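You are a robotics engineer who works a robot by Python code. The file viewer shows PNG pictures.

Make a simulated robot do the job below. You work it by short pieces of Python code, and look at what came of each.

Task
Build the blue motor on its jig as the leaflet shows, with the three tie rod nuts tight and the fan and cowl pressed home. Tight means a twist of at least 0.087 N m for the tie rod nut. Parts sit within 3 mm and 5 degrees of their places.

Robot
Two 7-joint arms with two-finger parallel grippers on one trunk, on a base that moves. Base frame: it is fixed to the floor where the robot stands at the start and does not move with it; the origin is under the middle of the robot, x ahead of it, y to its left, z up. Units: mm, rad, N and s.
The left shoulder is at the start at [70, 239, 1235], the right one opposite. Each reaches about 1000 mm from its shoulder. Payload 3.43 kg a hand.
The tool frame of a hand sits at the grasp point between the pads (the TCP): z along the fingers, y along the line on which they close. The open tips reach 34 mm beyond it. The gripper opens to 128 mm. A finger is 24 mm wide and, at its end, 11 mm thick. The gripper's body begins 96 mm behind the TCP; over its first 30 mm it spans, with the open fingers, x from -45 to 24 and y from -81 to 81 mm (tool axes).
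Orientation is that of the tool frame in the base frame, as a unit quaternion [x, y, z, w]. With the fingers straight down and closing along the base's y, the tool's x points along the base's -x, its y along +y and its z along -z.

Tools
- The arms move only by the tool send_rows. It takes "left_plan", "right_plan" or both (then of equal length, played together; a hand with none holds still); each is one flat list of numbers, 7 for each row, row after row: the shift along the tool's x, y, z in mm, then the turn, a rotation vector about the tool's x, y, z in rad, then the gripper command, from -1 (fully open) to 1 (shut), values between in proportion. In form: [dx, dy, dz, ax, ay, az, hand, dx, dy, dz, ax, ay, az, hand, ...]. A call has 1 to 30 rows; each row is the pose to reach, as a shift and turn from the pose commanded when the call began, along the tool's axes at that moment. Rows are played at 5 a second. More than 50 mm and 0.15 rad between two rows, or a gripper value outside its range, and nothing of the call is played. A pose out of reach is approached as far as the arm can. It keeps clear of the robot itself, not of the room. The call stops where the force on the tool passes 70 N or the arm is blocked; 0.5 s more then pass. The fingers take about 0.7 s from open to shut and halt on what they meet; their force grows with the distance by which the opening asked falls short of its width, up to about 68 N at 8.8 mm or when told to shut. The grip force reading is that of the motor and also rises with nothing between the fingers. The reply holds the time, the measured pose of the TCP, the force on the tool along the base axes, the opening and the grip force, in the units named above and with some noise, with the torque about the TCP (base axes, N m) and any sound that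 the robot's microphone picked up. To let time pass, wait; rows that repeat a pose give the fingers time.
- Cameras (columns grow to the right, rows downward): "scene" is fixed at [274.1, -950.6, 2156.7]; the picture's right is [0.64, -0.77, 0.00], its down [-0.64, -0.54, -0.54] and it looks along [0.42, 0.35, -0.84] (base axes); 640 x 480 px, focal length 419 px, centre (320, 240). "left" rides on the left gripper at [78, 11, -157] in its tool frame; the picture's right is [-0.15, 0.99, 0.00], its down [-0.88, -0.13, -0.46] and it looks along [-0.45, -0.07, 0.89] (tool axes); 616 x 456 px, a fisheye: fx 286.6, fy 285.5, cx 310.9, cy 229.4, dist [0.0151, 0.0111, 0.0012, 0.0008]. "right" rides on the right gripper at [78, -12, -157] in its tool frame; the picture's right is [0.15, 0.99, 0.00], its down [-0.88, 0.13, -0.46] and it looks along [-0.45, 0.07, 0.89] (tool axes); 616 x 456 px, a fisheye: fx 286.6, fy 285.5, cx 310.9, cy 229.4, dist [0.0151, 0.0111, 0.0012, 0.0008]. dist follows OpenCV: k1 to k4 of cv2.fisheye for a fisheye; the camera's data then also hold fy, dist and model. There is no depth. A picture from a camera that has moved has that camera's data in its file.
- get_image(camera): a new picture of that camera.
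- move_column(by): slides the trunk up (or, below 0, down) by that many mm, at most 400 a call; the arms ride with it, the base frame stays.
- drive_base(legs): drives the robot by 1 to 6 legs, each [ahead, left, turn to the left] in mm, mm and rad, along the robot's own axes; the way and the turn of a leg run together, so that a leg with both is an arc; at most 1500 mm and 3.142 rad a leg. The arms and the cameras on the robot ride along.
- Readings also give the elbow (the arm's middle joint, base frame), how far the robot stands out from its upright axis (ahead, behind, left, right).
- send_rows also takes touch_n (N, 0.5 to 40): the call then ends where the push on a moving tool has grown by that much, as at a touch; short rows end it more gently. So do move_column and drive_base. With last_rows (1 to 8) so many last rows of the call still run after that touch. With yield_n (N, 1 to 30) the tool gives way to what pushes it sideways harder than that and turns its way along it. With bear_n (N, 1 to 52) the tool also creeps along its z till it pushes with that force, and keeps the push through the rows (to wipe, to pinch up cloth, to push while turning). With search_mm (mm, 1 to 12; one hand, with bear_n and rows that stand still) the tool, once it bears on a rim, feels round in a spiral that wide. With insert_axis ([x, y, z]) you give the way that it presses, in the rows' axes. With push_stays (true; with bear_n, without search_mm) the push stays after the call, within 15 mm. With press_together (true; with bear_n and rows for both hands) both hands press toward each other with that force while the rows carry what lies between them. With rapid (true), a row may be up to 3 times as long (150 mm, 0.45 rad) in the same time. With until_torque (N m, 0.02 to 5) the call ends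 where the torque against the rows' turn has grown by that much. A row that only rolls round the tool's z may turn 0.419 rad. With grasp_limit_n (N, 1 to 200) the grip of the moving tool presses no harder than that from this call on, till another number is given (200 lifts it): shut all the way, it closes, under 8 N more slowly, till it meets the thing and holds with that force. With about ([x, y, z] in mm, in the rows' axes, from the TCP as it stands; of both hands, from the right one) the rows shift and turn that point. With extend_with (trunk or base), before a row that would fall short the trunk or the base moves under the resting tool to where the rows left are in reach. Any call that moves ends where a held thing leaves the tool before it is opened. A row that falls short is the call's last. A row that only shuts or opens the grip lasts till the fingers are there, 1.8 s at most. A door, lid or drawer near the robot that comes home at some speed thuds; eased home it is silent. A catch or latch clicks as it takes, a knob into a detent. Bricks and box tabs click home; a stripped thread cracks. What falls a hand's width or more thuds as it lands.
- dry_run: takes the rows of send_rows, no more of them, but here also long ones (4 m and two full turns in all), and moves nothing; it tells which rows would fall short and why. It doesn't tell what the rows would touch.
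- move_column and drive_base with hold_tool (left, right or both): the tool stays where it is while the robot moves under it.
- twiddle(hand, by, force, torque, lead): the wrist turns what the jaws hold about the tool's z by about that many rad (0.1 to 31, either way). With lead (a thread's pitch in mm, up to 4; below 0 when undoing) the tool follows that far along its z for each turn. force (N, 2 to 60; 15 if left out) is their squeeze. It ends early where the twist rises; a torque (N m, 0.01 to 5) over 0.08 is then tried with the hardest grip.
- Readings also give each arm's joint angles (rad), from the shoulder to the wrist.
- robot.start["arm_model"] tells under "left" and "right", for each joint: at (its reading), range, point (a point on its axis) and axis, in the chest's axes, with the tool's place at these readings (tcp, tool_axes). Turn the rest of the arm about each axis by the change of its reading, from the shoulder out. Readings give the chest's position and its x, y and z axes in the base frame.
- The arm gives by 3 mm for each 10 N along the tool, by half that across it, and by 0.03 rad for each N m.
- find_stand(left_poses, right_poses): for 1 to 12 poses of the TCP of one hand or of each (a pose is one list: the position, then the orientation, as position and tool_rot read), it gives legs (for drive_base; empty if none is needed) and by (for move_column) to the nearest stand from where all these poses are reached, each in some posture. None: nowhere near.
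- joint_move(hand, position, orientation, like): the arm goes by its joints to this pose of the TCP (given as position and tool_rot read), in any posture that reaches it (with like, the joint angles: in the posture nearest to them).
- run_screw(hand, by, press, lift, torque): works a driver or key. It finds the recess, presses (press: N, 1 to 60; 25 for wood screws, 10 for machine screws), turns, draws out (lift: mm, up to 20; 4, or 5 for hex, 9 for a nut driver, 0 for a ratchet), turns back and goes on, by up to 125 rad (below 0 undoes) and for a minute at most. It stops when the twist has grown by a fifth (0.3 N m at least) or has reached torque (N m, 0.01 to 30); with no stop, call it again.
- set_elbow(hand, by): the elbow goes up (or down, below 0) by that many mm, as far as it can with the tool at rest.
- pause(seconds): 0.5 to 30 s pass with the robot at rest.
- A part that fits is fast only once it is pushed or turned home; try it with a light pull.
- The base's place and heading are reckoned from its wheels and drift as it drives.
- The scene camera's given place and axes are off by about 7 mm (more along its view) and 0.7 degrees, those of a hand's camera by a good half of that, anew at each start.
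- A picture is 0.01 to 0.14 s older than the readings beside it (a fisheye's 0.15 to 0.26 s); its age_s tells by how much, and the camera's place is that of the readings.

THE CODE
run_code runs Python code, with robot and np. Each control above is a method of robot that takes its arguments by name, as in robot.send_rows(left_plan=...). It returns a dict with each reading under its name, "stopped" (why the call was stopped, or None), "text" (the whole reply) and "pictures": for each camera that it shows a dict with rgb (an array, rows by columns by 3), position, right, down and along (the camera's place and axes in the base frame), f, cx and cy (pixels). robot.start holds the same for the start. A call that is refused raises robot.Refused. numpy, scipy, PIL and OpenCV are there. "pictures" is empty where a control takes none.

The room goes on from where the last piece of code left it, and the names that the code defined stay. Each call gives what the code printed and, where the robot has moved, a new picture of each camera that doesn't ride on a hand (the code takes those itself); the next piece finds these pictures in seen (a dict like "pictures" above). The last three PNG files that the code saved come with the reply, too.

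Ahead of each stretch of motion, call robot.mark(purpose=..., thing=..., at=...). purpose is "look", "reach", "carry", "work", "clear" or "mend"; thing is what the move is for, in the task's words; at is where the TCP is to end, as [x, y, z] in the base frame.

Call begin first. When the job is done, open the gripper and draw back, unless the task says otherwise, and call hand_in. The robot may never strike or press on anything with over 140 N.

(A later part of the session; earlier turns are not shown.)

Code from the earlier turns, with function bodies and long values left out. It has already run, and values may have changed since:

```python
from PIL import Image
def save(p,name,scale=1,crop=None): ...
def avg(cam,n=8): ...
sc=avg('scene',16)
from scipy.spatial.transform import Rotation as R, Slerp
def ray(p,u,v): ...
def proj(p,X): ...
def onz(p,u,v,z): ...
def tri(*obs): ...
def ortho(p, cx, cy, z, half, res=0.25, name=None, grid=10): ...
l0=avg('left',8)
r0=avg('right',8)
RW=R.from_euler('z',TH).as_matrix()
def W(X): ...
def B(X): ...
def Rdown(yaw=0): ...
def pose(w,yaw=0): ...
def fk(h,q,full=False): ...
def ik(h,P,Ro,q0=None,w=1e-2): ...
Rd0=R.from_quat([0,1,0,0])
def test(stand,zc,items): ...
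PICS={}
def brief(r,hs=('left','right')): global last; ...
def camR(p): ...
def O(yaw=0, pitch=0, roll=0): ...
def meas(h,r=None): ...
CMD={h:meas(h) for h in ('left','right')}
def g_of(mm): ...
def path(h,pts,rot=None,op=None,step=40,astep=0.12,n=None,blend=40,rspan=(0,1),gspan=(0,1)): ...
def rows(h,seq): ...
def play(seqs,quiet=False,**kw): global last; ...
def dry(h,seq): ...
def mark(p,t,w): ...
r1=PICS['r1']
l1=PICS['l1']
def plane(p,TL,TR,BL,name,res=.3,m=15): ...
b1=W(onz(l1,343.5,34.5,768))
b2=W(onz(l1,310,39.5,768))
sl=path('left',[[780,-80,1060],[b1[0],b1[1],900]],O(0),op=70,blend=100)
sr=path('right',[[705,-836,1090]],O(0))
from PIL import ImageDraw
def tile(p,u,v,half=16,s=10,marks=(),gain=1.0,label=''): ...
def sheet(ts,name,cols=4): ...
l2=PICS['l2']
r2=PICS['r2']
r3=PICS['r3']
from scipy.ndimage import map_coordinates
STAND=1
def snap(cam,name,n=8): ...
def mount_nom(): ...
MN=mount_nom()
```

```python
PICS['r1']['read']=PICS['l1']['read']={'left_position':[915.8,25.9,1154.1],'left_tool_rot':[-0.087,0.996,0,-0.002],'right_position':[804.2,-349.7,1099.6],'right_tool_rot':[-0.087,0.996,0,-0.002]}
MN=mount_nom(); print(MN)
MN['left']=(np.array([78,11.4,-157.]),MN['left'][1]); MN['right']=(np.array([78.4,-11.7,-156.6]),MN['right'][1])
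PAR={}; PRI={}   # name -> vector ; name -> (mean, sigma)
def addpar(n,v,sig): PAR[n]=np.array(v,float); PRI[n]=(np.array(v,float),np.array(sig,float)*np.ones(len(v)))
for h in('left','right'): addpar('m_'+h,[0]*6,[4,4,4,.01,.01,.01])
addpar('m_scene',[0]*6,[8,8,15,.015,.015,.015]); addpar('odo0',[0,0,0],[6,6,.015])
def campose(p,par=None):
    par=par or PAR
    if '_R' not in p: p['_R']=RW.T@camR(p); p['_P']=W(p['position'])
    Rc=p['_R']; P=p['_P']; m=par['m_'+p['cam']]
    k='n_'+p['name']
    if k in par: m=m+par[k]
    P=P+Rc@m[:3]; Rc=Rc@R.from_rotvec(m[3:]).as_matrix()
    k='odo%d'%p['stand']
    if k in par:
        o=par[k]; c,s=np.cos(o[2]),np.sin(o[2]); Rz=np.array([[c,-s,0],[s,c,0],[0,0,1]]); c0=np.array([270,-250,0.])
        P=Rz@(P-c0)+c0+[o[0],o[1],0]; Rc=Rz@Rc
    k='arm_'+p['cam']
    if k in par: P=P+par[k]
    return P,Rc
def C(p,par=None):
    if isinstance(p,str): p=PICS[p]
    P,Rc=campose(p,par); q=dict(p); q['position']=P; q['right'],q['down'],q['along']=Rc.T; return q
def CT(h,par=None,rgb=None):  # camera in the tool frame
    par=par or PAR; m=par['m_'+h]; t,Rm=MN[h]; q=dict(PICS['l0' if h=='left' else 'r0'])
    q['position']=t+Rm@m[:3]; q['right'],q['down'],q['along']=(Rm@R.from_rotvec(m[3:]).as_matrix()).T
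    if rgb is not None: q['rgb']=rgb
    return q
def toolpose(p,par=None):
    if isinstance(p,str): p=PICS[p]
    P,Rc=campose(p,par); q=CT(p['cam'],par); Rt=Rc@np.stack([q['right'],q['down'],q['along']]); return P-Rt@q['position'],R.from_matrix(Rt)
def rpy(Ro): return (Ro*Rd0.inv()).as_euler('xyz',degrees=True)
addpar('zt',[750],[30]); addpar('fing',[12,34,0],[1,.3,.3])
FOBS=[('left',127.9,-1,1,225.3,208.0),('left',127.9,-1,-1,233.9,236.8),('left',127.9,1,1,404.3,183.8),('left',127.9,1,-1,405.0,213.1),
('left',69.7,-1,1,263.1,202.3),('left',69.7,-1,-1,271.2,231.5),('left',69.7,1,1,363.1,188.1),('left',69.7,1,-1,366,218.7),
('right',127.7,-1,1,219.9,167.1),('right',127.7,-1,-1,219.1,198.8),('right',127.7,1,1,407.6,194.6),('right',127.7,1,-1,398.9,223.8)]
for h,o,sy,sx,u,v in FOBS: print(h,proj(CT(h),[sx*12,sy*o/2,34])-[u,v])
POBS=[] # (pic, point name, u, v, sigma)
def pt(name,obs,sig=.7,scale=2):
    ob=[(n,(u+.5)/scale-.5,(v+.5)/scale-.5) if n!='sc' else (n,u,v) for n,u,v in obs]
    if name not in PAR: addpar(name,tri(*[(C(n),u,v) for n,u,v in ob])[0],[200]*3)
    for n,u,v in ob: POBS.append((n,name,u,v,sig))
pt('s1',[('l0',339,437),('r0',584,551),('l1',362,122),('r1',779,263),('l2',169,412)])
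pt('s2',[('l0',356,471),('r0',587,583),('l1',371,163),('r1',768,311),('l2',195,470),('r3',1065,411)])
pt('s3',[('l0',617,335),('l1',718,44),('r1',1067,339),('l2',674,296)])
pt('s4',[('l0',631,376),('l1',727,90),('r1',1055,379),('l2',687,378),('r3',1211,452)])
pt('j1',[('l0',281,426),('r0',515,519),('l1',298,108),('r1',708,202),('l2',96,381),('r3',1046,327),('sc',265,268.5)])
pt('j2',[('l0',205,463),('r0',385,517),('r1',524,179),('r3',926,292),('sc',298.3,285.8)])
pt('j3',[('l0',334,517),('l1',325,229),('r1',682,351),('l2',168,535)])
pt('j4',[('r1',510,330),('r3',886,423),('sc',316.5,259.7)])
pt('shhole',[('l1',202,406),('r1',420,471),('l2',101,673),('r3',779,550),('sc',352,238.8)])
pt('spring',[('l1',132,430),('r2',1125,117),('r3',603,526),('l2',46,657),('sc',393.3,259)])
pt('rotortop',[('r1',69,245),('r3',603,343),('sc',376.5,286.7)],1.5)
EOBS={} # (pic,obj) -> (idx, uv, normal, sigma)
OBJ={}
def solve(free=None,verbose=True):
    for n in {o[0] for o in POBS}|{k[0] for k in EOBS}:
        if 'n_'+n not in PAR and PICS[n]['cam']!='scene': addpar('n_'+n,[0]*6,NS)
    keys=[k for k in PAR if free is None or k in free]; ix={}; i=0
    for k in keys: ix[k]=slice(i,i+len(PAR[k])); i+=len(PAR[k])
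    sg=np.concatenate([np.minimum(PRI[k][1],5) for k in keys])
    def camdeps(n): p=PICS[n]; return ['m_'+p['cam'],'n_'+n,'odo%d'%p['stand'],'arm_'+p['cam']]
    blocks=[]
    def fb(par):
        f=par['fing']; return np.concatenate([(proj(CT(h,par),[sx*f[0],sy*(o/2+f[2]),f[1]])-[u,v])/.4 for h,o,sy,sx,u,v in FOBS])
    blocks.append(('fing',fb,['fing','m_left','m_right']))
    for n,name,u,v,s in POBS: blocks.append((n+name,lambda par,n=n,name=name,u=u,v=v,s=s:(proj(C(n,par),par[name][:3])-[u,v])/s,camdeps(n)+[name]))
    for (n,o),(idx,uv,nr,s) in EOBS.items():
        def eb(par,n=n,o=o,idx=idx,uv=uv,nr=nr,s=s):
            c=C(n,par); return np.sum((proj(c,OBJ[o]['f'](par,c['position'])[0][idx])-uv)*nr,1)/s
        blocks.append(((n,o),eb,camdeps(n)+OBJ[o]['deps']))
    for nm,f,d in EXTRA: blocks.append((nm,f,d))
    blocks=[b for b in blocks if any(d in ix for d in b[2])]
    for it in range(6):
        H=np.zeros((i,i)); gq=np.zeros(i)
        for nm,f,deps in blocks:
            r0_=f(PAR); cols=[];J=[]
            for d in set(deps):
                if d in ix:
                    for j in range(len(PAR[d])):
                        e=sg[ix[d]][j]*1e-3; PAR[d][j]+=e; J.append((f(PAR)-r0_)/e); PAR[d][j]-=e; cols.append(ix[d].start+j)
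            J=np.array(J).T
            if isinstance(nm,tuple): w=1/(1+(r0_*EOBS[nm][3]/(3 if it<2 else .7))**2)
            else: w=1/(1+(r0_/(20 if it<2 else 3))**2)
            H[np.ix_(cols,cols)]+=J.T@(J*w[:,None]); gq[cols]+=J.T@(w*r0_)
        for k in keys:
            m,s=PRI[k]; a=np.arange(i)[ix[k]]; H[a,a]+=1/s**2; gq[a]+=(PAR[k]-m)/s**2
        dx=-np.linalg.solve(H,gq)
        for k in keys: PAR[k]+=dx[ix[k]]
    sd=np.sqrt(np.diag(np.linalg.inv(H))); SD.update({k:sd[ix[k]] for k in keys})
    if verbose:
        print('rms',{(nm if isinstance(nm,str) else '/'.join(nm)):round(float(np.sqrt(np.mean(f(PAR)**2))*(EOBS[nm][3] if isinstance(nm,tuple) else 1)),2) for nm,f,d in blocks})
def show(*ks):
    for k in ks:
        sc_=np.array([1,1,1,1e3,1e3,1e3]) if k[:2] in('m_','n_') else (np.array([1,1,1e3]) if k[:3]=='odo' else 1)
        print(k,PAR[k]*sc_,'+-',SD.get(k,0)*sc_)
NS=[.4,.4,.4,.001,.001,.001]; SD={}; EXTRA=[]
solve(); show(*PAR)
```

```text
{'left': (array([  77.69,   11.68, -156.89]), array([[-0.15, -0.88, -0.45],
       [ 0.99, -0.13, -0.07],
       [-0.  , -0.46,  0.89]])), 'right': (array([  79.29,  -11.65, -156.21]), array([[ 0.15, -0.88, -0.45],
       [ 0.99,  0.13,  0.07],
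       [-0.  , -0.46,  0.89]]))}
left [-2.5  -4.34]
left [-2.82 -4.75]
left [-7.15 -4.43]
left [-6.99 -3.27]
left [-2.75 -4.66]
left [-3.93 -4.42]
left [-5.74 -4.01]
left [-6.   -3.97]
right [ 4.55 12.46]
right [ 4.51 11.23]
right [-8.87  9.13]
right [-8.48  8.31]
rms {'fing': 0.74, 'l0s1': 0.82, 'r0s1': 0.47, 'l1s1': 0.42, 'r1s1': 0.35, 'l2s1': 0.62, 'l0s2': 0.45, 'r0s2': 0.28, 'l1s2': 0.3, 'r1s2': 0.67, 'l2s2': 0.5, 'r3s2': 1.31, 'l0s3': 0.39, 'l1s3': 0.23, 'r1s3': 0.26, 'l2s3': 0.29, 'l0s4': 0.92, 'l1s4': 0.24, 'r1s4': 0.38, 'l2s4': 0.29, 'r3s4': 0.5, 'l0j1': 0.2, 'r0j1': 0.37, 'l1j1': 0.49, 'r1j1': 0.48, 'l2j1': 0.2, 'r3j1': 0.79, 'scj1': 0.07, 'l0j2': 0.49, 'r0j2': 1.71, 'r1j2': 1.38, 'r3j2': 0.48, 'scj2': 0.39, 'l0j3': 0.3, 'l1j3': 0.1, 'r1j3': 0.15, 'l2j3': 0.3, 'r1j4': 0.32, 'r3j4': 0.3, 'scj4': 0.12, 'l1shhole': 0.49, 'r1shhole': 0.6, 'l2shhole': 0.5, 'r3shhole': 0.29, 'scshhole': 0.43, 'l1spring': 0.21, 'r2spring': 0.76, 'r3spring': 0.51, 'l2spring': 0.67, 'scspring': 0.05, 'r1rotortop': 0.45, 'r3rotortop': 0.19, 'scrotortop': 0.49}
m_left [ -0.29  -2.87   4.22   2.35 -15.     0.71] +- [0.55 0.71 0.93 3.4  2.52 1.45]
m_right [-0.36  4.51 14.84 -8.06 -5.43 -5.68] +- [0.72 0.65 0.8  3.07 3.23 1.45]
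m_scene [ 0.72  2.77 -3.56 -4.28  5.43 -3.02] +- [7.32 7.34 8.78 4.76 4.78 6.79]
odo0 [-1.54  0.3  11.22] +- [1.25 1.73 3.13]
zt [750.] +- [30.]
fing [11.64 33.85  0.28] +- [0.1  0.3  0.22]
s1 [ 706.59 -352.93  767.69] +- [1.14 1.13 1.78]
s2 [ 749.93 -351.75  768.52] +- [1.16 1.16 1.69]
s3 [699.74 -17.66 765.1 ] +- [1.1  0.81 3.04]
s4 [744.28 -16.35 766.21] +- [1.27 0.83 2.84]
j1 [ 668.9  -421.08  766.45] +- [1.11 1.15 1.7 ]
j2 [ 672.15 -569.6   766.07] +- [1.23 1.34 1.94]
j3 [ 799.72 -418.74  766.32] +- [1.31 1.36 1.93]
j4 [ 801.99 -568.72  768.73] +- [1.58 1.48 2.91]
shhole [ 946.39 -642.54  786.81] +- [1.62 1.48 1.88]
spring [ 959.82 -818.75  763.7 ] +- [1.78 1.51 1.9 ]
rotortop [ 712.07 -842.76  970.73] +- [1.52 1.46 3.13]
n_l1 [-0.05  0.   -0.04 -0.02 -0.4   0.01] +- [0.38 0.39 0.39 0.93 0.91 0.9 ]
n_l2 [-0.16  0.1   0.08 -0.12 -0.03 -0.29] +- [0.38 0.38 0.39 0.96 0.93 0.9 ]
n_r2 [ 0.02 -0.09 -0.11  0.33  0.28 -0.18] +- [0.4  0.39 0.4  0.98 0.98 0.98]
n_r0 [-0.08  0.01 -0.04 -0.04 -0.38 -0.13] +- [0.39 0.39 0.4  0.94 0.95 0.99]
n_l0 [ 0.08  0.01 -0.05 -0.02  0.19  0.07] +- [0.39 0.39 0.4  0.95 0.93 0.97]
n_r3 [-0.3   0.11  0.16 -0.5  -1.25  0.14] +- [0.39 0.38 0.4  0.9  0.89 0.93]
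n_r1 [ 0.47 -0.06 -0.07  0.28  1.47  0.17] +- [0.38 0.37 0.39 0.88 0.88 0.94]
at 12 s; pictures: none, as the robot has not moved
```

```python
for h in('left','right'): addpar('k_'+h,[0,0,0,0],[.015,1.5,1.5,.005])
def intr(q,par):
    k=par.get('k_'+q['cam'])
    if k is not None:
        q['f']=q['f']*(1+k[0]); q['fy']=q['fy']*(1+k[0]); q['cx']=q['cx']+k[1]; q['cy']=q['cy']+k[2]; q['dist']=q['dist']+[k[3],0,0,0]
    return q
def C(p,par=None):
    if isinstance(p,str): p=PICS[p]
    P,Rc=campose(p,par); q=dict(p); q['position']=P; q['right'],q['down'],q['along']=Rc.T; return intr(q,par or PAR)
def CT(h,par=None,rgb=None):
    par=par or PAR; m=par['m_'+h]; t,Rm=MN[h]; q=dict(PICS['l0' if h=='left' else 'r0'])
    q['position']=t+Rm@m[:3]; q['right'],q['down'],q['along']=(Rm@R.from_rotvec(m[3:]).as_matrix()).T
    if rgb is not None: q['rgb']=rgb
    return intr(q,par)
def camdeps(n): p=PICS[n]; return ['m_'+p['cam'],'n_'+n,'odo%d'%p['stand'],'arm_'+p['cam'],'k_'+p['cam']]
def solve(free=None,verbose=True,its=5):
    for n in {o[0] for o in POBS}|{k[0] for k in EOBS}:
        if 'n_'+n not in PAR and PICS[n]['cam']!='scene': addpar('n_'+n,[0]*6,NS)
    keys=[k for k in PAR if free is None or k in free]; ix={}; i=0
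    for k in keys: ix[k]=slice(i,i+len(PAR[k])); i+=len(PAR[k])
    sg=np.concatenate([np.minimum(PRI[k][1],5) for k in keys])
    blocks=[]
    def fb(par):
        f=par['fing']; c={h:CT(h,par) for h in('left','right')}; return np.concatenate([(proj(c[h],[sx*f[0],sy*(o/2+f[2]),f[1]])-[u,v])/.4 for h,o,sy,sx,u,v in FOBS])
    blocks.append(('fing',fb,['fing','m_left','m_right','k_left','k_right']))
    for n,name,u,v,s in POBS: blocks.append((n+name,lambda par,n=n,name=name,u=u,v=v,s=s:(proj(C(n,par),par[name][:3])-[u,v])/s,camdeps(n)+[name]))
    for (n,o),(idx,uv,nr,s) in EOBS.items():
        def eb(par,n=n,o=o,idx=idx,uv=uv,nr=nr,s=s):
            c=CT(PICS[n]['cam'],par) if OBJ[o].get('tool') else C(n,par)
            return np.sum((proj(c,OBJ[o]['f'](par,c['position'])[0][idx])-uv)*nr,1)/s
        blocks.append(((n,o),eb,camdeps(n)+OBJ[o]['deps']))
    for nm,f,d in EXTRA: blocks.append((nm,f,d))
    blocks=[b for b in blocks if any(d in ix for d in b[2])]
    for it in range(its):
        H=np.zeros((i,i)); gq=np.zeros(i)
        for nm,f,deps in blocks:
            r0_=f(PAR); cols=[];J=[]
            for d in set(deps):
                if d in ix:
                    for j in range(len(PAR[d])):
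                        e=sg[ix[d]][j]*1e-3; PAR[d][j]+=e; J.append((f(PAR)-r0_)/e); PAR[d][j]-=e; cols.append(ix[d].start+j)
            J=np.array(J).T
            if isinstance(nm,tuple): w=1/(1+(r0_*EOBS[nm][3]/(2 if it<1 else .5))**2)
            else: w=1/(1+(r0_/(20 if it<1 else 3))**2)
            H[np.ix_(cols,cols)]+=J.T@(J*w[:,None]); gq[cols]+=J.T@(w*r0_)
        for k in keys:
            m,s=PRI[k]; a=np.arange(i)[ix[k]]; H[a,a]+=1/s**2; gq[a]+=(PAR[k]-m)/s**2
        dx=-np.linalg.solve(H,gq)
        for k in keys: PAR[k]+=dx[ix[k]]
    sd=np.sqrt(np.diag(np.linalg.inv(H))); SD.update({k:sd[ix[k]] for k in keys})
    if verbose:
        print('rms',{(nm if isinstance(nm,str) else '/'.join(nm)):(round(float(np.median(np.abs(f(PAR)))*(EOBS[nm][3] if isinstance(nm,tuple) else 1)),2),len(f(PAR))) for nm,f,d in blocks if isinstance(nm,tuple) or nm=='fing' or nm.startswith('x_')})
COL=dict(green=lambda c:(c[...,1]>c[...,0]*1.3)&(c[...,1]>c[...,2]*.97),
 wood=lambda c:(c[...,0]>c[...,2]*1.35)&(c[...,1]>c[...,2]*1.12)&(c[...,0]>c[...,1]),
 red=lambda c:(c[...,0]>c[...,1]*1.3)&(c[...,0]>c[...,2]*1.3),
 blue=lambda c:(c[...,2]>c[...,0]*1.35)&(c[...,2]>c[...,1]*1.12),
 grey=lambda c:(c.max(-1)<c.min(-1)*1.3)&(c.min(-1)>70),
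 dark=lambda c:c.mean(-1)<70, any=lambda c:c[...,0]>=0)
COL['notblue']=lambda c:~COL['blue'](c)
def edges(n,o,rng=3,dd=2.0,sig=.3,minc=14,neff=25):
    ob=OBJ[o]; c=CT(PICS[n]['cam'],rgb=PICS[n]['rgb']) if ob.get('tool') else C(n)
    X,T,N,vis=ob['f'](PAR,c['position']); dd=ob.get('dd',dd)
    uv=proj(c,X); t=proj(c,X+.05*T)-uv; t/=np.linalg.norm(t,axis=1)[:,None]+1e-12; nr=np.stack([t[:,1],-t[:,0]],1)
    nr*=np.sign(np.sum(nr*(proj(c,X+.05*N)-uv),1))[:,None]
    s=np.arange(-rng-dd-.5,rng+dd+.51,.125); P=uv[:,None,:]+s[None,:,None]*nr[:,None,:]
    prof=np.stack([map_coordinates(c['rgb'][...,k].astype(float),[P[...,1],P[...,0]],order=3,mode='nearest') for k in range(3)],-1)
    k=int(dd*8); idx=[];pts=[]
    for i in range(len(X)):
        if not vis[i] or not(4<uv[i,0]<c['rgb'].shape[1]-5 and 4<uv[i,1]<c['rgb'].shape[0]-5): continue
        if c['cam']!='scene' and np.hypot(uv[i,0]-311,uv[i,1]-229)>325: continue
        pr=prof[i]; js=np.arange(k+4,len(s)-k-4); df=pr[js+4]-pr[js-4]
        g=np.linalg.norm(df,axis=1) if ob.get('w') is None else df@np.array(ob['w'])/np.linalg.norm(ob['w'])
        ok=COL[ob['cin']](pr[js-k])&COL[ob['cout']](pr[js+k])
        pk=np.r_[False,(g[1:-1]>=g[:-2])&(g[1:-1]>=g[2:]),False]&ok&(g>minc*.5)
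        if not pk.any(): continue
        j=np.argmax(np.where(pk,g,-1)); off=.5*(g[j-1]-g[j+1])/(g[j-1]-2*g[j]+g[j+1]-1e-9)
        idx.append(i); pts.append(uv[i]+(s[js[j]]+off*.125)*nr[i])
    if len(idx)>=6: EOBS[(n,o)]=(np.array(idx),np.array(pts),nr[idx],sig*max(1,np.sqrt(len(idx)/neff)))
    else: EOBS.pop((n,o),None)
    return len(idx)
def boxobj(name,cin,cout,m=30):
    def f(par,cp):
        cu,cv,yaw,a,b,zt_=par[name]; ex=np.array([np.cos(yaw),np.sin(yaw),0]); ey=np.array([-ex[1],ex[0],0]); s=np.linspace(-.93,.93,m)[:,None]
        Xs=[];Ts=[];Ns=[];V=[]
        for nn,tt,hn,ht in((ex,ey,a,b),(-ex,ey,a,b),(ey,ex,b,a),(-ey,ex,b,a)):
            c0=np.array([cu,cv,zt_])+nn*hn; see=(cp-c0)@nn>0
            if see: c0[2]=par['zt'][0]
            Xs.append(c0+s*tt*ht); Ts.append(np.tile(tt,(m,1))); Ns.append(np.tile(nn,(m,1))); V+=[not see]*m
        return np.vstack(Xs),np.vstack(Ts),np.vstack(Ns),np.array(V)
    OBJ[name]=dict(f=f,deps=[name,'zt'],cin=cin,cout=cout)
def circobj(name,get,deps,cin='any',cout='any',m=48,vis=None,**kw):
    a=np.linspace(0,2*np.pi,m,endpoint=False); N=np.stack([np.cos(a),np.sin(a),0*a],1); T=np.stack([-np.sin(a),np.cos(a),0*a],1)
    def f(par,cp):
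        g=get(par); c0=np.array(g[:3]); N_,T_=N,T
        if len(g)>4: Rm=R.from_rotvec([g[4],g[5],0]).as_matrix(); N_=N@Rm.T; T_=T@Rm.T
        X=c0+g[3]*N_; fc=np.sum((cp-X)*N_,1)
        return X,T_,N_,(np.ones(m,bool) if vis is None else (fc<0 if vis=='far' else (fc>0 if vis=='near' else vis(a))))
    OBJ[name]=dict(f=f,deps=deps,cin=cin,cout=cout,**kw)
addpar('board',[725,-184.5,0.018,30,176,765],[20,20,.1,10,10,20]); boxobj('board','wood','green')
addpar('plate',[735.7,-494.5,0.018,75,85,765],[20,20,.1,10,10,20]); boxobj('plate','red','green')
addpar('edge',[600,0.018],[30,.1])
def fe(par,cp):
    v=np.linspace(-1450,650,300); X=np.stack([par['edge'][0]-par['edge'][1]*(v+400),v,0*v+par['zt'][0]],1)
    return X,np.tile([0,1.,0],(300,1)),np.tile([-1.,0,0],(300,1)),np.ones(300,bool)&(cp[0]>X[:,0])
OBJ['edge']=dict(f=fe,deps=['edge','zt'],cin='green',cout='grey')
def overlay(n,objs=None,u=308,v=228,half=308,s=2,gain=1,model=True,extra=()):
    ms=[]
    for o in (objs or OBJ):
        c=CT(PICS[n]['cam']) if OBJ[o].get('tool') else C(n)
        if model: X,_,_,vis=OBJ[o]['f'](PAR,c['position']); ms.append(proj(c,X[vis]))
        elif (n,o) in EOBS: ms.append(EOBS[(n,o)][1])
    return tile(PICS[n],u,v,half,s,[m for m in ms if len(m)]+list(extra),gain,n)
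def at(n,X,half=25,s=8,objs=(),gain=1,model=True,pts=()):
    uv=proj(C(n),X); ex=[proj(C(n),q) for q in pts]
    return overlay(n,objs,uv[0],uv[1],half,s,gain,model,ex) if objs else tile(PICS[n],uv[0],uv[1],half,s,ex,gain,n)
print(onz(C('r1'),220,49,758),onz(C('l2'),430,38,758))
sheet([at('r1',[735,-494,830],66,6),at('r3',[735,-494,850],66,6)],'a.png',2)
sheet([at('l2',[722,-46,775]),at('l2',[722,-106,775]),at('l2',[724,-166,775]),at('l2',[724,-220,775]),at('r1',[722,-46,775]),at('r1',[724,-166,775]),at('r1',[724,-220,775]),at('r1',[724,-300,775])],'b.png',4)
```

```text
[ 609.74 -652.6   758.  ] [594.43  93.79 758.  ]
at 12 s; pictures: a.png, b.png
```

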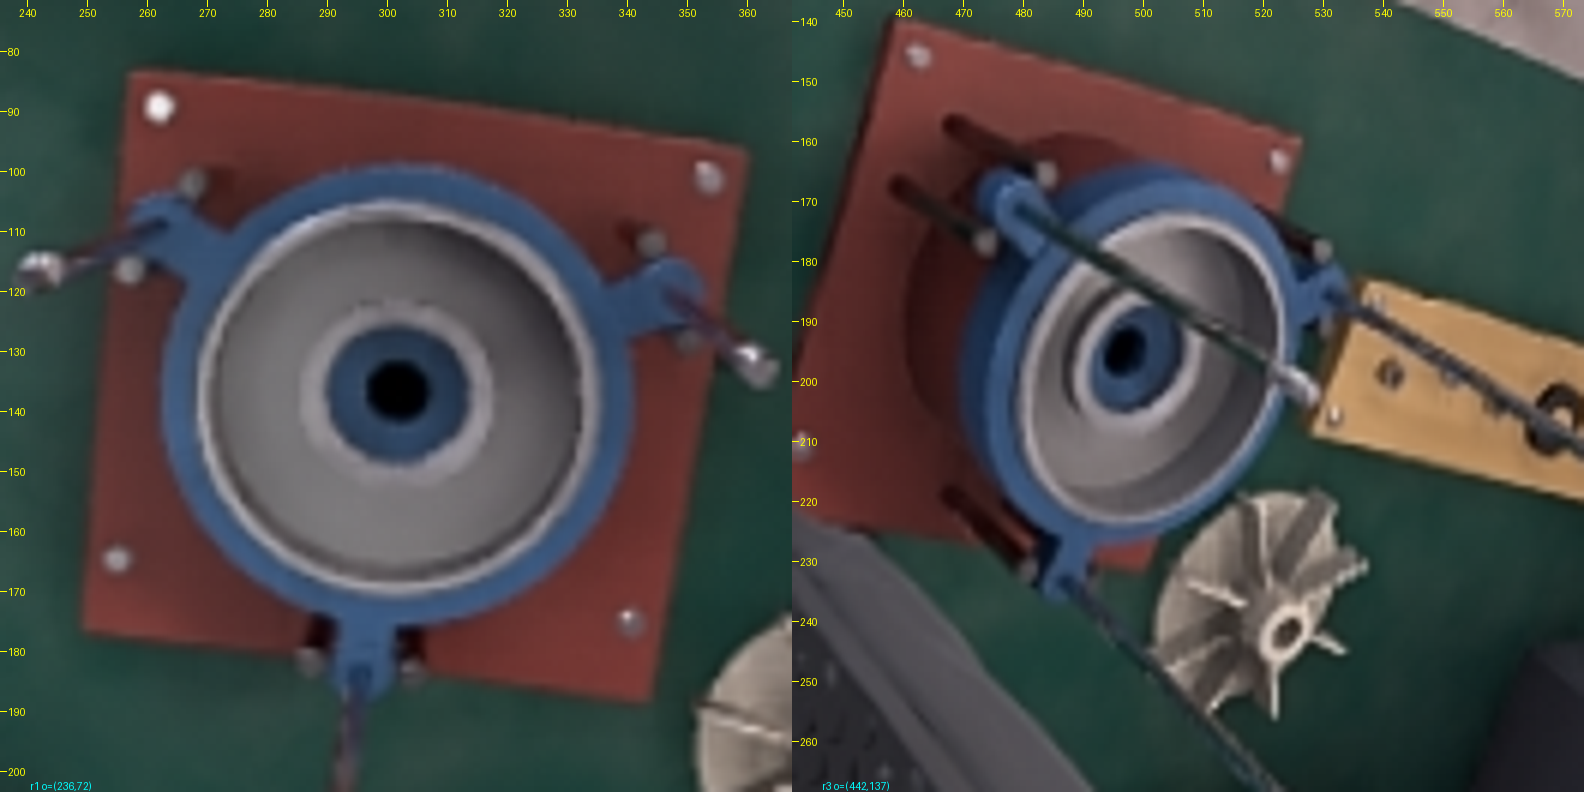

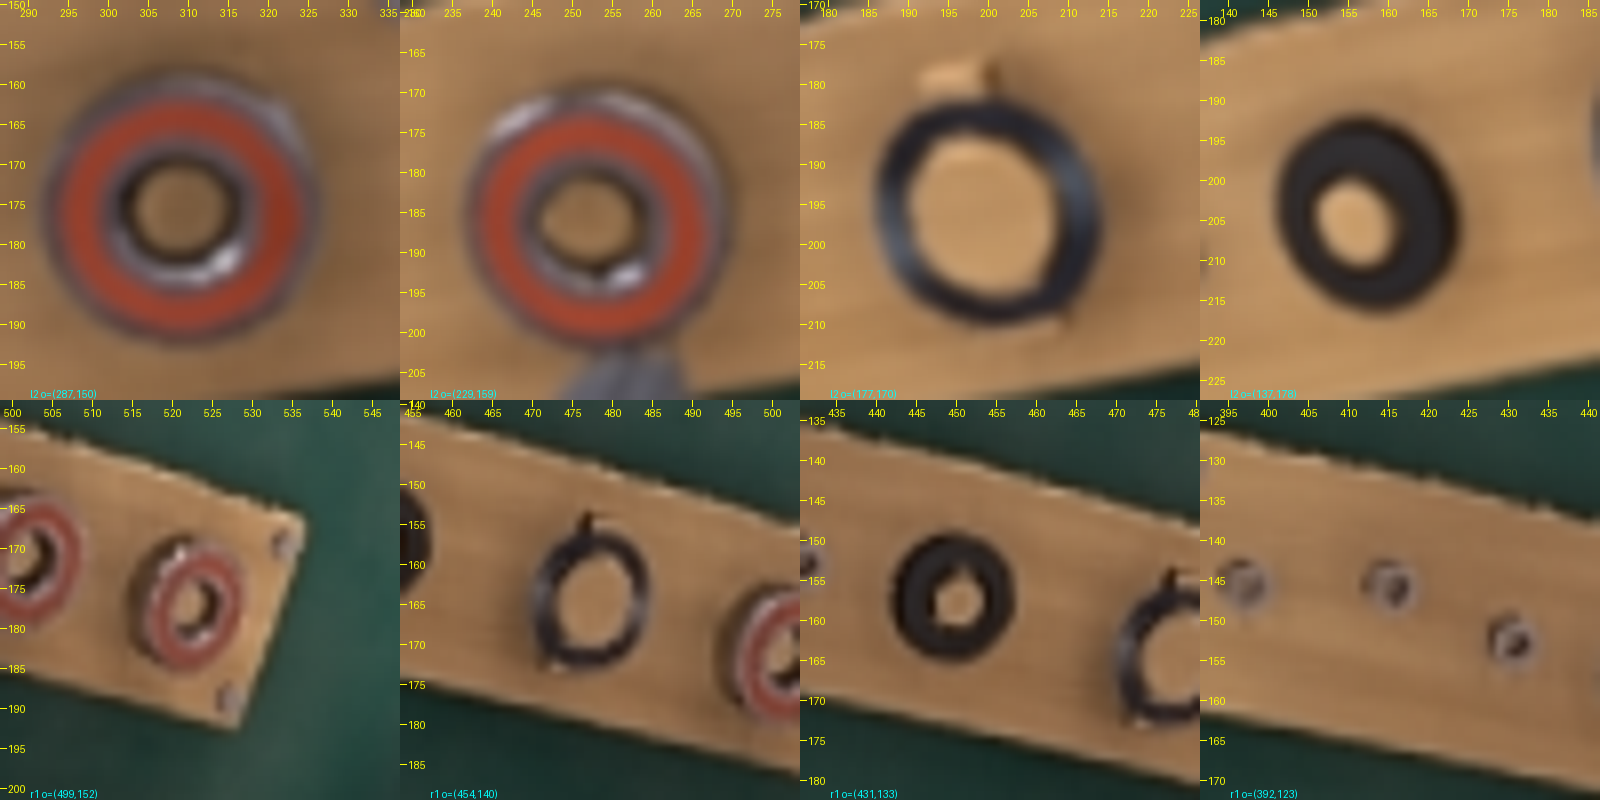

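```python
addpar('edge',[604.5,0.02],[30,.1]); addpar('zt',[759],[30])
print(tri((C('r1'),301.7,137.3),(C('r3'),498.6,196.4),(C('l1'),112.5,96.5)), tri((C('r1'),301.8,137.7),(C('r3'),502.3,197.6)))
X=tri((C('r1'),301.7,137.3),(C('r3'),498.6,196.4))[0]
addpar('J',X[:2],[10,10]); addpar('pocket',[X[2],17.5],[10,3]); addpar('spig',[X[2]+8,48.5],[10,3])
circobj('pocket',lambda P:[*P['J'],*P['pocket']],['J','pocket'],'blue','grey',dd=1.6)
circobj('spig',lambda P:[*P['J'],*P['spig']],['J','spig'],'grey','blue',m=72,vis='far',dd=1.5)
X=onz(C('l2'),309,176,776); addpar('b1',[*X,15],[10,10,10,3]); X=onz(C('l2'),252.5,186.5,776); addpar('b2',[*X,15],[10,10,10,3])
for b in('b1','b2'):
    circobj(b,lambda P,b=b:P[b],[b],w=[-1,1,.2],dd=1.5)
    addpar(b+'i',[10],[2]); circobj(b+'i',lambda P,b=b:[*P[b][:3],P[b+'i'][0]],[b,b+'i'],w=[1,-1,-.2],dd=1.5,m=32)
names=['l0','r0','l1','r1','l2','r3']
for rng in(4,2,1.5):
    for n in names:
        for o in['board','plate','edge','pocket','spig']: edges(n,o,rng if o in('board','plate','edge') else min(rng,2))
    for n in['l0','l1','l2','r1']:
        for o in['b1','b2','b1i','b2i']: edges(n,o,1.5,minc=6)
    EOBS.pop(('r0','pocket'),None);EOBS.pop(('r0','spig'),None)
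    solve(verbose=rng<2,its=3)
show(*PAR)
sheet([at('r1',[735,-494,830],66,6,['plate','pocket','spig']),at('r3',[735,-494,850],66,6,['plate','pocket','spig','board'])],'a.png',2)
```

```text
(array([ 735.99, -493.47,  816.32]), array([1.56, 0.89, 1.06])) (array([ 733.89, -494.56,  830.07]), array([0.69, 0.69]))
rms {'fing': (0.51, 24), 'l0/board': (0.08, 48), 'l0/pocket': (0.52, 48), 'l0/spig': (0.32, 18), 'r0/board': (0.16, 58), 'r0/plate': (0.12, 13), 'l1/board': (0.05, 56), 'l1/plate': (0.04, 20), 'l1/edge': (0.05, 67), 'l1/pocket': (0.13, 48), 'l1/spig': (0.14, 34), 'r1/board': (0.12, 55), 'r1/plate': (0.13, 79), 'r1/edge': (0.1, 173), 'r1/pocket': (0.25, 48), 'r1/spig': (0.19, 54), 'l2/board': (0.09, 83), 'l2/edge': (0.06, 113), 'l2/pocket': (0.14, 28), 'r3/board': (0.09, 42), 'r3/edge': (0.1, 172), 'r3/pocket': (0.14, 41), 'r3/spig': (0.09, 37), 'l0/b1': (0.28, 48), 'l0/b2': (0.2, 48), 'l0/b1i': (0.37, 32), 'l0/b2i': (0.4, 32), 'l1/b1': (0.11, 48), 'l1/b2': (0.05, 48), 'l1/b1i': (0.16, 32), 'l1/b2i': (0.06, 32), 'l2/b1': (0.11, 48), 'l2/b2': (0.14, 48), 'l2/b1i': (0.14, 32), 'l2/b2i': (0.2, 32), 'r1/b1': (0.19, 48), 'r1/b2': (0.08, 48), 'r1/b1i': (0.12, 32), 'r1/b2i': (0.13, 32)}
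m_left [-0.84 -2.66  5.46  3.66 -6.92  3.26] +- [0.4  0.47 1.06 2.59 3.19 1.21]
m_right [-0.54  5.35 14.22 -3.48 -6.69 -5.71] +- [0.39 0.48 1.1  3.1  3.46 1.16]
m_scene [ 0.84  2.65 -3.34 -5.46  5.1  -0.67] +- [7.31 7.33 8.79 4.71 4.63 6.35]
odo0 [-2.05 -0.7  14.09] +- [0.84 0.87 1.27]
zt [756.74] +- [1.59]
fing [11.63 33.84  0.23] +- [0.1  0.3  0.22]
s1 [ 705.52 -351.99  766.77] +- [0.93 0.86 1.57]
s2 [ 748.94 -351.03  767.25] +- [0.94 0.81 1.48]
s3 [698.96 -17.15 765.65] +- [0.89 0.77 2.2 ]
s4 [743.6  -15.81 765.91] +- [0.95 0.79 1.9 ]
j1 [ 667.99 -420.3   765.11] +- [0.92 0.8  1.47]
j2 [ 671.4  -569.09  764.36] +- [1.11 1.   1.91]
j3 [ 798.63 -418.04  765.31] +- [1.06 1.09 1.77]
j4 [ 801.73 -568.13  766.07] +- [1.49 1.16 2.91]
shhole [ 945.42 -642.38  784.82] +- [1.33 1.14 1.79]
spring [ 958.64 -818.12  762.69] +- [1.44 1.11 1.76]
rotortop [ 711.98 -842.86  970.4 ] +- [1.5  1.44 3.02]
n_l1 [ 0.02  0.11 -0.29 -0.24 -1.06  0.33] +- [0.37 0.35 0.37 0.87 0.77 0.76]
n_l2 [-0.4  -0.15  0.34  0.36  0.47 -0.02] +- [0.36 0.35 0.37 0.9  0.8  0.76]
n_r2 [-0.03 -0.16 -0.11  0.43  0.19 -0.41] +- [0.4  0.39 0.4  0.98 0.98 0.98]
n_r0 [ 0.08 -0.05 -0.05  0.18  0.13 -0.24] +- [0.38 0.38 0.39 0.89 0.88 0.92]
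n_l0 [-0.06  0.05  0.09 -0.12 -0.01 -0.07] +- [0.38 0.38 0.38 0.9  0.87 0.93]
n_r3 [-0.38  0.23  0.38 -1.21 -1.92 -0.47] +- [0.37 0.36 0.38 0.84 0.78 0.72]
n_r1 [ 0.72  0.13 -0.4   0.51  2.09  1.1 ] +- [0.33 0.33 0.35 0.81 0.74 0.7 ]
k_left [-0.    1.68 -0.04  0.  ] +- [0.   0.97 0.85 0.  ]
k_right [ 0.  -0.7 -0.1 -0. ] +- [0.   1.09 0.71 0.  ]
board [ 724.02 -184.2     0.02   30.38  175.85  766.01] +- [0.69 0.44 0.   0.14 0.29 1.15]
plate [ 735.31 -493.86    0.02   75.12   84.01  766.33] +- [8.96 0.6  0.   8.94 0.25 1.34]
edge [602.91   0.02] +- [0.77 0.  ]
J [ 735.01 -493.91] +- [0.68 0.46]
pocket [818.19  17.51] +- [1.08 0.07]
spig [831.23  48.47] +- [1.12 0.13]
b1 [721.89 -48.66 777.64  14.66] +- [0.66 0.46 1.09 0.06]
b2 [ 723.39 -107.31  777.51   14.74] +- [0.65 0.42 1.07 0.05]
b1i [10.18] +- [0.05]
b2i [10.07] +- [0.05]
at 12 s; pictures: a.png
```

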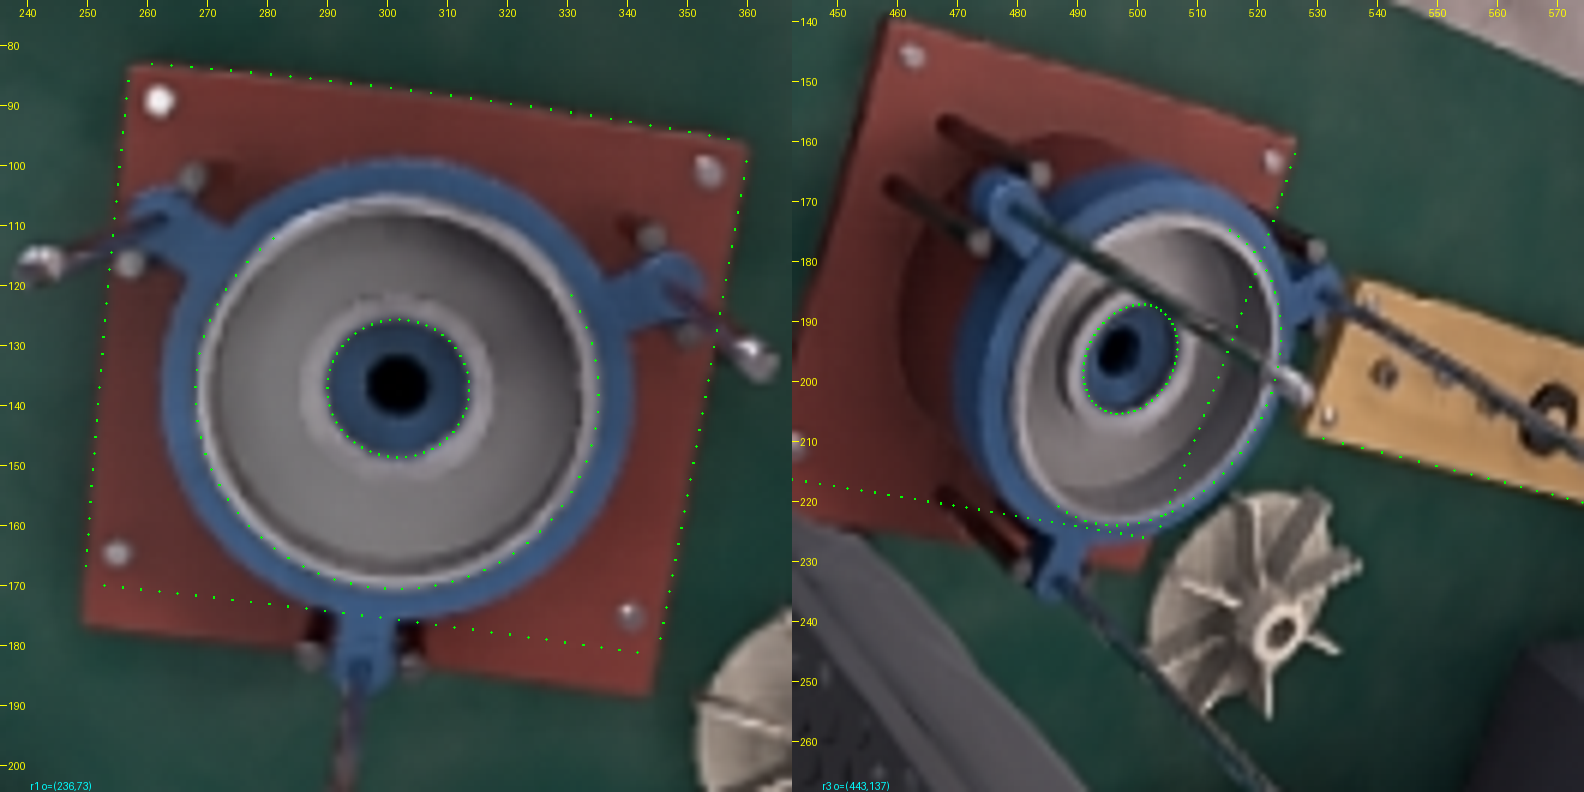

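```python
addpar('plate',[744.2,-493.7,0.02,84,84,766.3],[20,20,.1,10,10,20])
PRI['n_r1']=(PRI['n_r1'][0],PRI['n_r1'][1]*2); PRI['n_l1']=(PRI['n_l1'][0],PRI['n_l1'][1]*2)
pt('rodF',[('r1',581,439),('r3',1052,548),('l1',146,294)],1.2); pt('rodL',[('r1',726,267),('r3',1161,432),('l1',165,133)],1.2); pt('rodR',[('r1',482,235),('r3',1056,405)],1.2)
show('rodF','rodL','rodR')
b=PAR['b1']
mark('reach','the first bearing',[b[0],b[1],805.5])
r=play({'left':path('left',[[b[0],b[1],825]],O(0),op=46,step=30)})
p=snap('left','l3'); P,Ro=toolpose(p); print(P,rpy(Ro),CMD['left'][0])
def update(n,objs,free=None,rngs=(3,1.5),minc=8,verbose=False):
    for rng in rngs:
        c={o:edges(n,o,rng,minc=minc) for o in objs}
        if 'n_'+n not in PAR: addpar('n_'+n,[0]*6,NS)
        solve(free=None if free is None else list(free)+['n_'+n],verbose=verbose and rng==rngs[-1],its=3)
    print(n,c)
for n in names: edges(n,'plate',2)
update('l3',['board','edge','b1','b2','b1i','b2i','plate'],rngs=(2,1.5))
show('m_left','m_right','k_left','k_right','n_l2','n_l3','n_r1','zt','board','b1','b2','J','pocket','spig','rodF','rodL','rodR')
overlay('l3').crop((0,160,1232,1072)).save('a.png')
```

```text
rodF [ 807.38 -492.19  952.9 ] +- 0
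rodL [ 698.48 -431.61  952.41] +- 0
rodR [ 700.41 -556.93  954.76] +- 0
t 13.1 stopped: None
left W [720.84 -47.91 826.7 ] rpy [ 0.1  -0.12  0.02] F [-2.06 -0.16 -0.3 ] T [0.03 0.01 0.02] open 45.5 grip 0.1 q [ 1.21  0.79 -1.64  2.18 -1.98  1.45 -1.72]
   >> ["left joints allow a turn about the tool's z of: [1.396, -5.061]"]
[719.57 -45.84 828.01] [ 0.14 -0.1   0.08] [721.89 -48.66 825.  ]
l3 {'board': 64, 'edge': 83, 'b1': 48, 'b2': 48, 'b1i': 32, 'b2i': 32, 'plate': 19}
m_left [-1.19 -2.92  4.96  2.77 -9.94  3.04] +- [0.4  0.47 1.02 2.71 3.06 1.17]
m_right [-0.5   5.04 13.93 -3.43 -5.9  -6.44] +- [0.39 0.48 1.07 3.08 3.48 1.18]
k_left [-0.    0.31 -0.17  0.  ] +- [0.   0.92 0.82 0.  ]
k_right [ 0.01 -0.39 -0.53 -0.  ] +- [0.   1.09 0.7  0.  ]
n_l2 [ 0.21 -0.29  0.16  0.38  1.21  0.29] +- [0.29 0.3  0.28 0.85 0.73 0.68]
n_l3 [-0.31  0.26  0.01 -0.31 -0.89  0.02] +- [0.3  0.31 0.32 0.88 0.74 0.7 ]
n_r1 [ 1.16  0.45 -1.04  1.35  2.73  1.58] +- [0.53 0.55 0.56 1.34 1.08 0.91]
zt [755.91] +- [1.44]
board [ 724.18 -183.11    0.02   30.31  175.76  766.34] +- [0.55 0.36 0.   0.13 0.28 1.02]
b1 [721.92 -47.65 777.81  14.63] +- [0.52 0.34 0.99 0.04]
b2 [ 723.42 -106.34  777.48   14.65] +- [0.51 0.32 0.97 0.04]
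J [ 735.2  -493.33] +- [0.59 0.49]
pocket [817.91  17.51] +- [0.98 0.07]
spig [830.82  48.56] +- [1.02 0.13]
rodF [ 807.45 -491.65  952.87] +- [1.24 1.21 1.94]
rodL [ 698.48 -431.2   952.36] +- [1.01 1.14 1.9 ]
rodR [ 700.39 -556.55  954.68] +- [1.11 1.19 2.26]
at 13 s; pictures: scene, a.png
```

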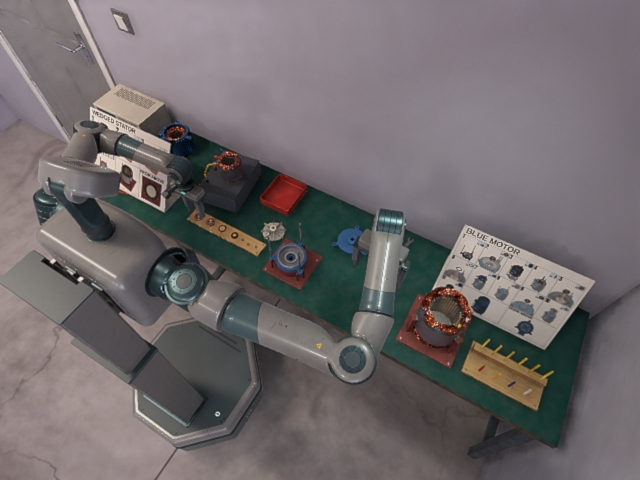

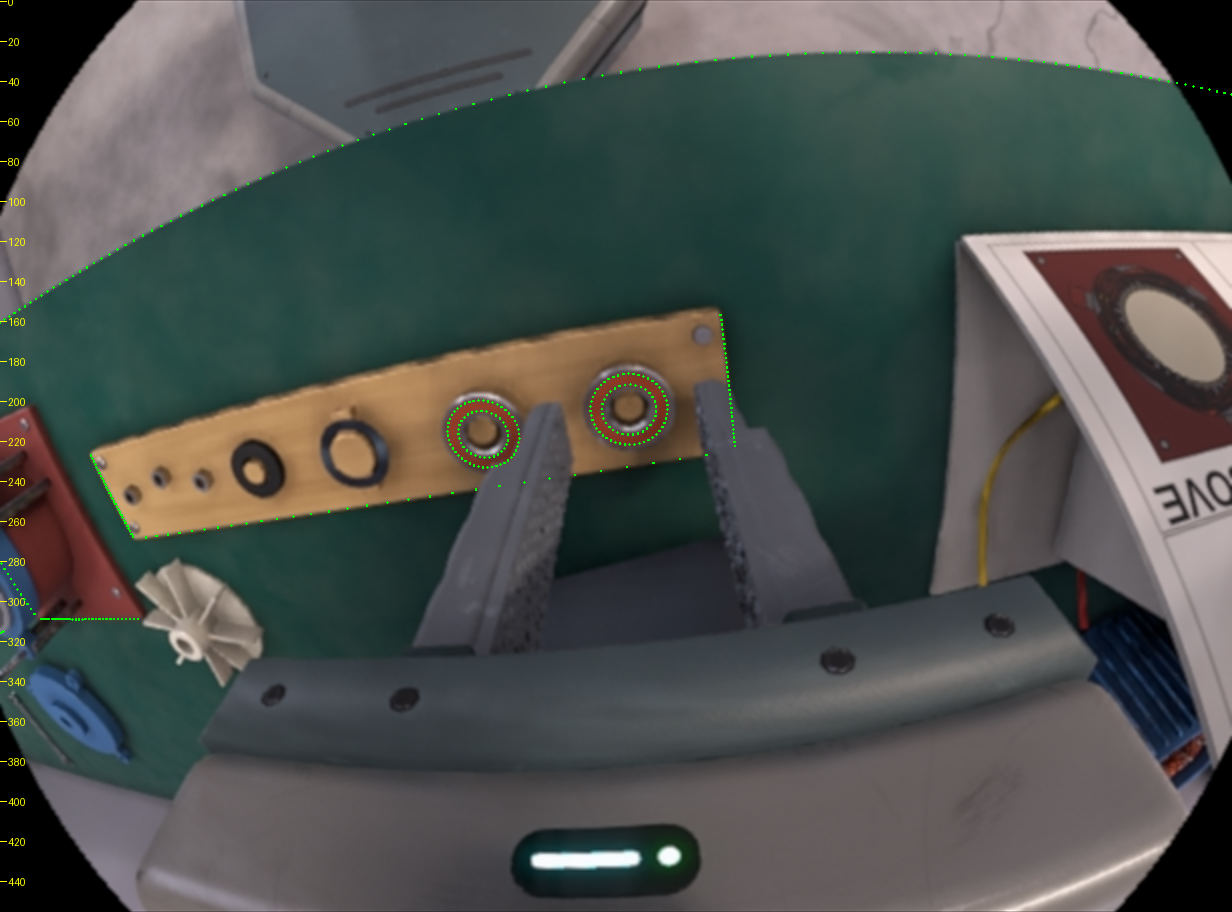

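```python
def sync(n,rot=False):
    p=PICS[n]; h=p['cam']; P,Ro=toolpose(p); print('sync',n,P,rpy(Ro),'shift',P-CMD[h][0],'vs read',P-meas(h,p['read'])[0]); CMD[h]=(P,Ro if rot else CMD[h][1])
sync('l3')
b=PAR['b1']
def hold(h,op,n=1): return [(CMD[h][0],CMD[h][1],g_of(op))]*n
s=path('left',[[b[0],b[1],805.5]],O(0),n=3)
s+=[(s[-1][0],s[-1][1],1.0)]
r=play({'left':s},grasp_limit_n=30)
p=snap('left','l4'); P,Ro=toolpose(p); print(P,rpy(Ro),CMD['left'][0])
update('l4',['board','edge','b2','b2i','plate'],rngs=(3,1.5)); print(toolpose(p)[0]); show('n_l4','m_left')
def toolring(name,x0):
    addpar(name,x0,[5,5,5]); 
    circobj(name,lambda P:[*P[name],14.65],[name],w=[-1,1,.2],dd=1.5,tool=True); circobj(name+'i',lambda P:[*P[name],10.1],[name],w=[1,-1,-.2],dd=1.5,m=32,tool=True)
toolring('hb1',[0,0,28]); update('l4',['hb1','hb1i'],free=['hb1']); show('hb1')
overlay('l4',['hb1','hb1i','b2','board'],315,215,70,7).save('a.png')
```

```text
sync l3 [719.79 -46.34 828.14] [ 0.09 -0.11  0.06] shift [-2.1   2.32  3.14] vs read [-1.05  1.56  1.44]
t 15.0 stopped: None
left W [721.84 -47.98 803.6 ] rpy [0.24 0.09 0.02] F [ 0.06 -0.82  1.8 ] T [-0.06  0.07 -0.02] open 34.2 grip 26.6 q [ 1.17  0.78 -1.66  2.14 -2.02  1.43 -1.74]
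   >> ["left joints allow a turn about the tool's z of: [1.396, -5.061]"]
[721.64 -48.85 803.97] [ 0.04 -0.06 -0.1 ] [721.92 -47.65 805.5 ]
l4 {'board': 68, 'edge': 71, 'b2': 41, 'b2i': 32, 'plate': 19}
[721.05 -48.7  803.61]
n_l4 [-0.09 -0.64  0.04  0.31  0.84 -1.04] +- [0.25 0.28 0.28 0.85 0.67 0.62]
m_left [-1.41 -3.25  5.01  2.04 -9.15  3.16] +- [0.37 0.44 0.99 2.57 2.9  1.12]
l4 {'hb1': 48, 'hb1i': 32}
hb1 [-0.77 -0.26 24.98] +- [0.23 0.06 0.51]
at 15 s; pictures: scene, a.png
```

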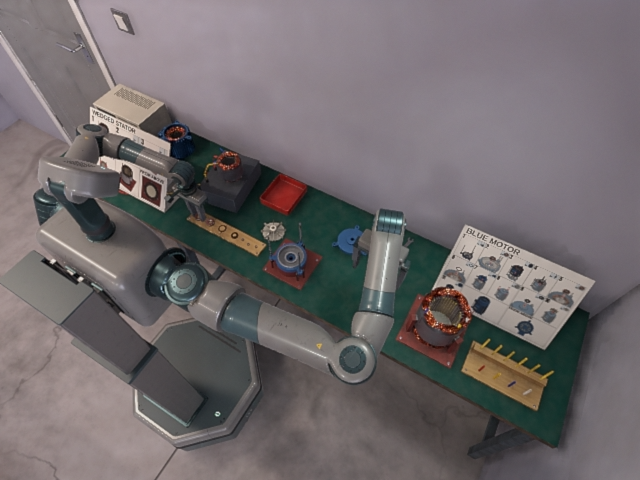

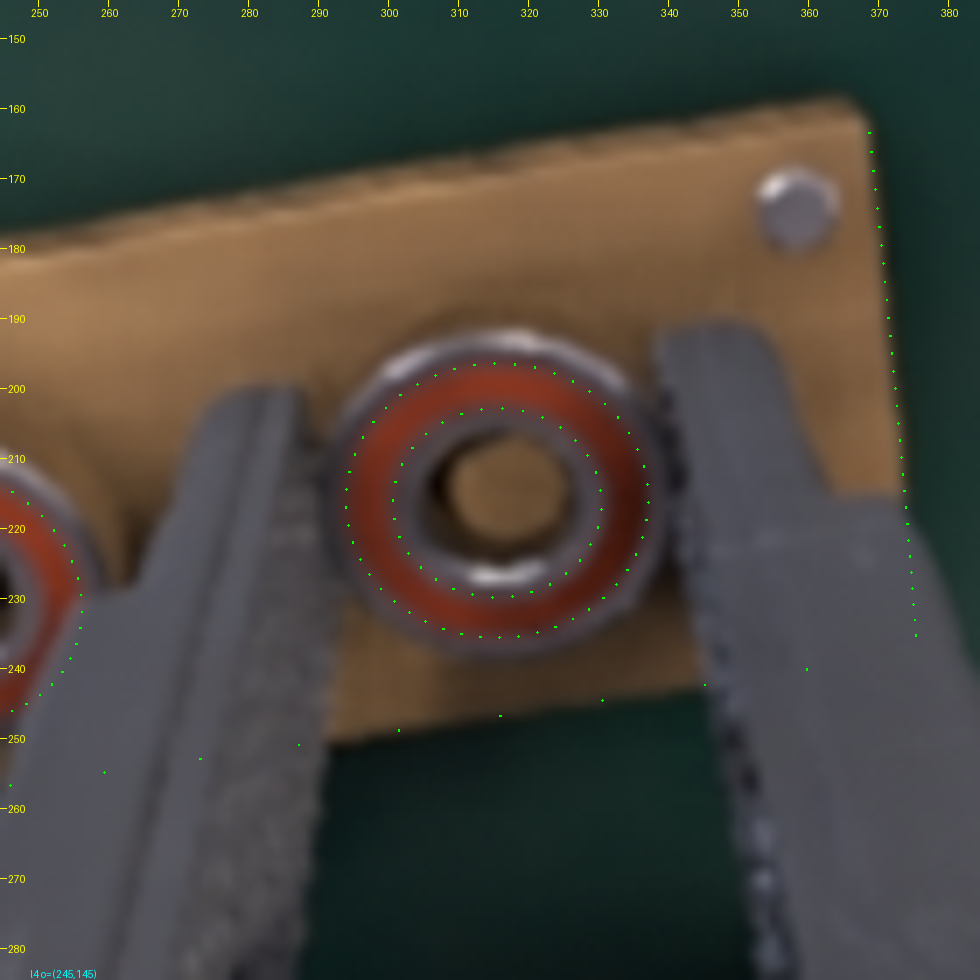

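```python
NS=[.6,.6,.6,.0012,.0012,.0012]
for k in PAR:
    if k.startswith('n_') and k not in('n_r1','n_l1'): PRI[k]=(PRI[k][0],np.array(NS))
J=PAR['J'].copy()
mark('carry','the first bearing',[J[0],J[1],853])
s=path('left',[[722,-48,880],[748,-380,900],[J[0]-.7,J[1],885]],O(0),blend=[55,60],step=38)
dry('left',s)
r=play({'left':s})
p=snap('left','l5'); P,Ro=toolpose(p); print(P,rpy(Ro),CMD['left'][0])
snap('right','r4')
update('l5',['board','edge','plate','spig'],rngs=(3,1.5)); print(toolpose(p)[0]); show('n_l5','m_left','J','spig','pocket')
overlay('l5',['board','edge','plate','spig','pocket','hb1']).crop((0,160,1232,1072)).save('a.png')
at('r4',[735,-494,860],70,7,['pocket','spig']).save('b.png')
```

```text
every row is in reach
t 18.7 stopped: None
left W [ 732.8  -494.09  883.3 ] rpy [ 0.11 -0.01  0.13] F [ 0.33 -0.46 -0.9 ] T [ 0.02  0.03 -0.01] open 34.0 grip 26.2 q [ 1.31 -0.28 -1.6   1.38 -1.83  1.57 -1.49]
   >> ["left joints allow a turn about the tool's z of: [1.396, -3.665]"]
[ 733.53 -492.87  883.26] [ 0.15 -0.14  0.05] [ 734.8  -493.29  885.  ]
l5 {'board': 24, 'edge': 108, 'plate': 44, 'spig': 35}
[ 732.9  -491.56  882.97]
n_l5 [ 1.09 -0.58 -0.11  1.67  0.66  0.33] +- [0.4  0.38 0.42 1.04 0.93 0.79]
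m_left [ -1.3   -2.73   5.43   1.22 -11.96   1.81] +- [0.31 0.4  0.99 1.97 2.39 0.94]
J [ 735.79 -494.3 ] +- [0.53 0.41]
spig [830.21  48.73] +- [0.95 0.1 ]
pocket [817.59  17.53] +- [0.92 0.07]
at 19 s; pictures: scene, a.png, b.png
```

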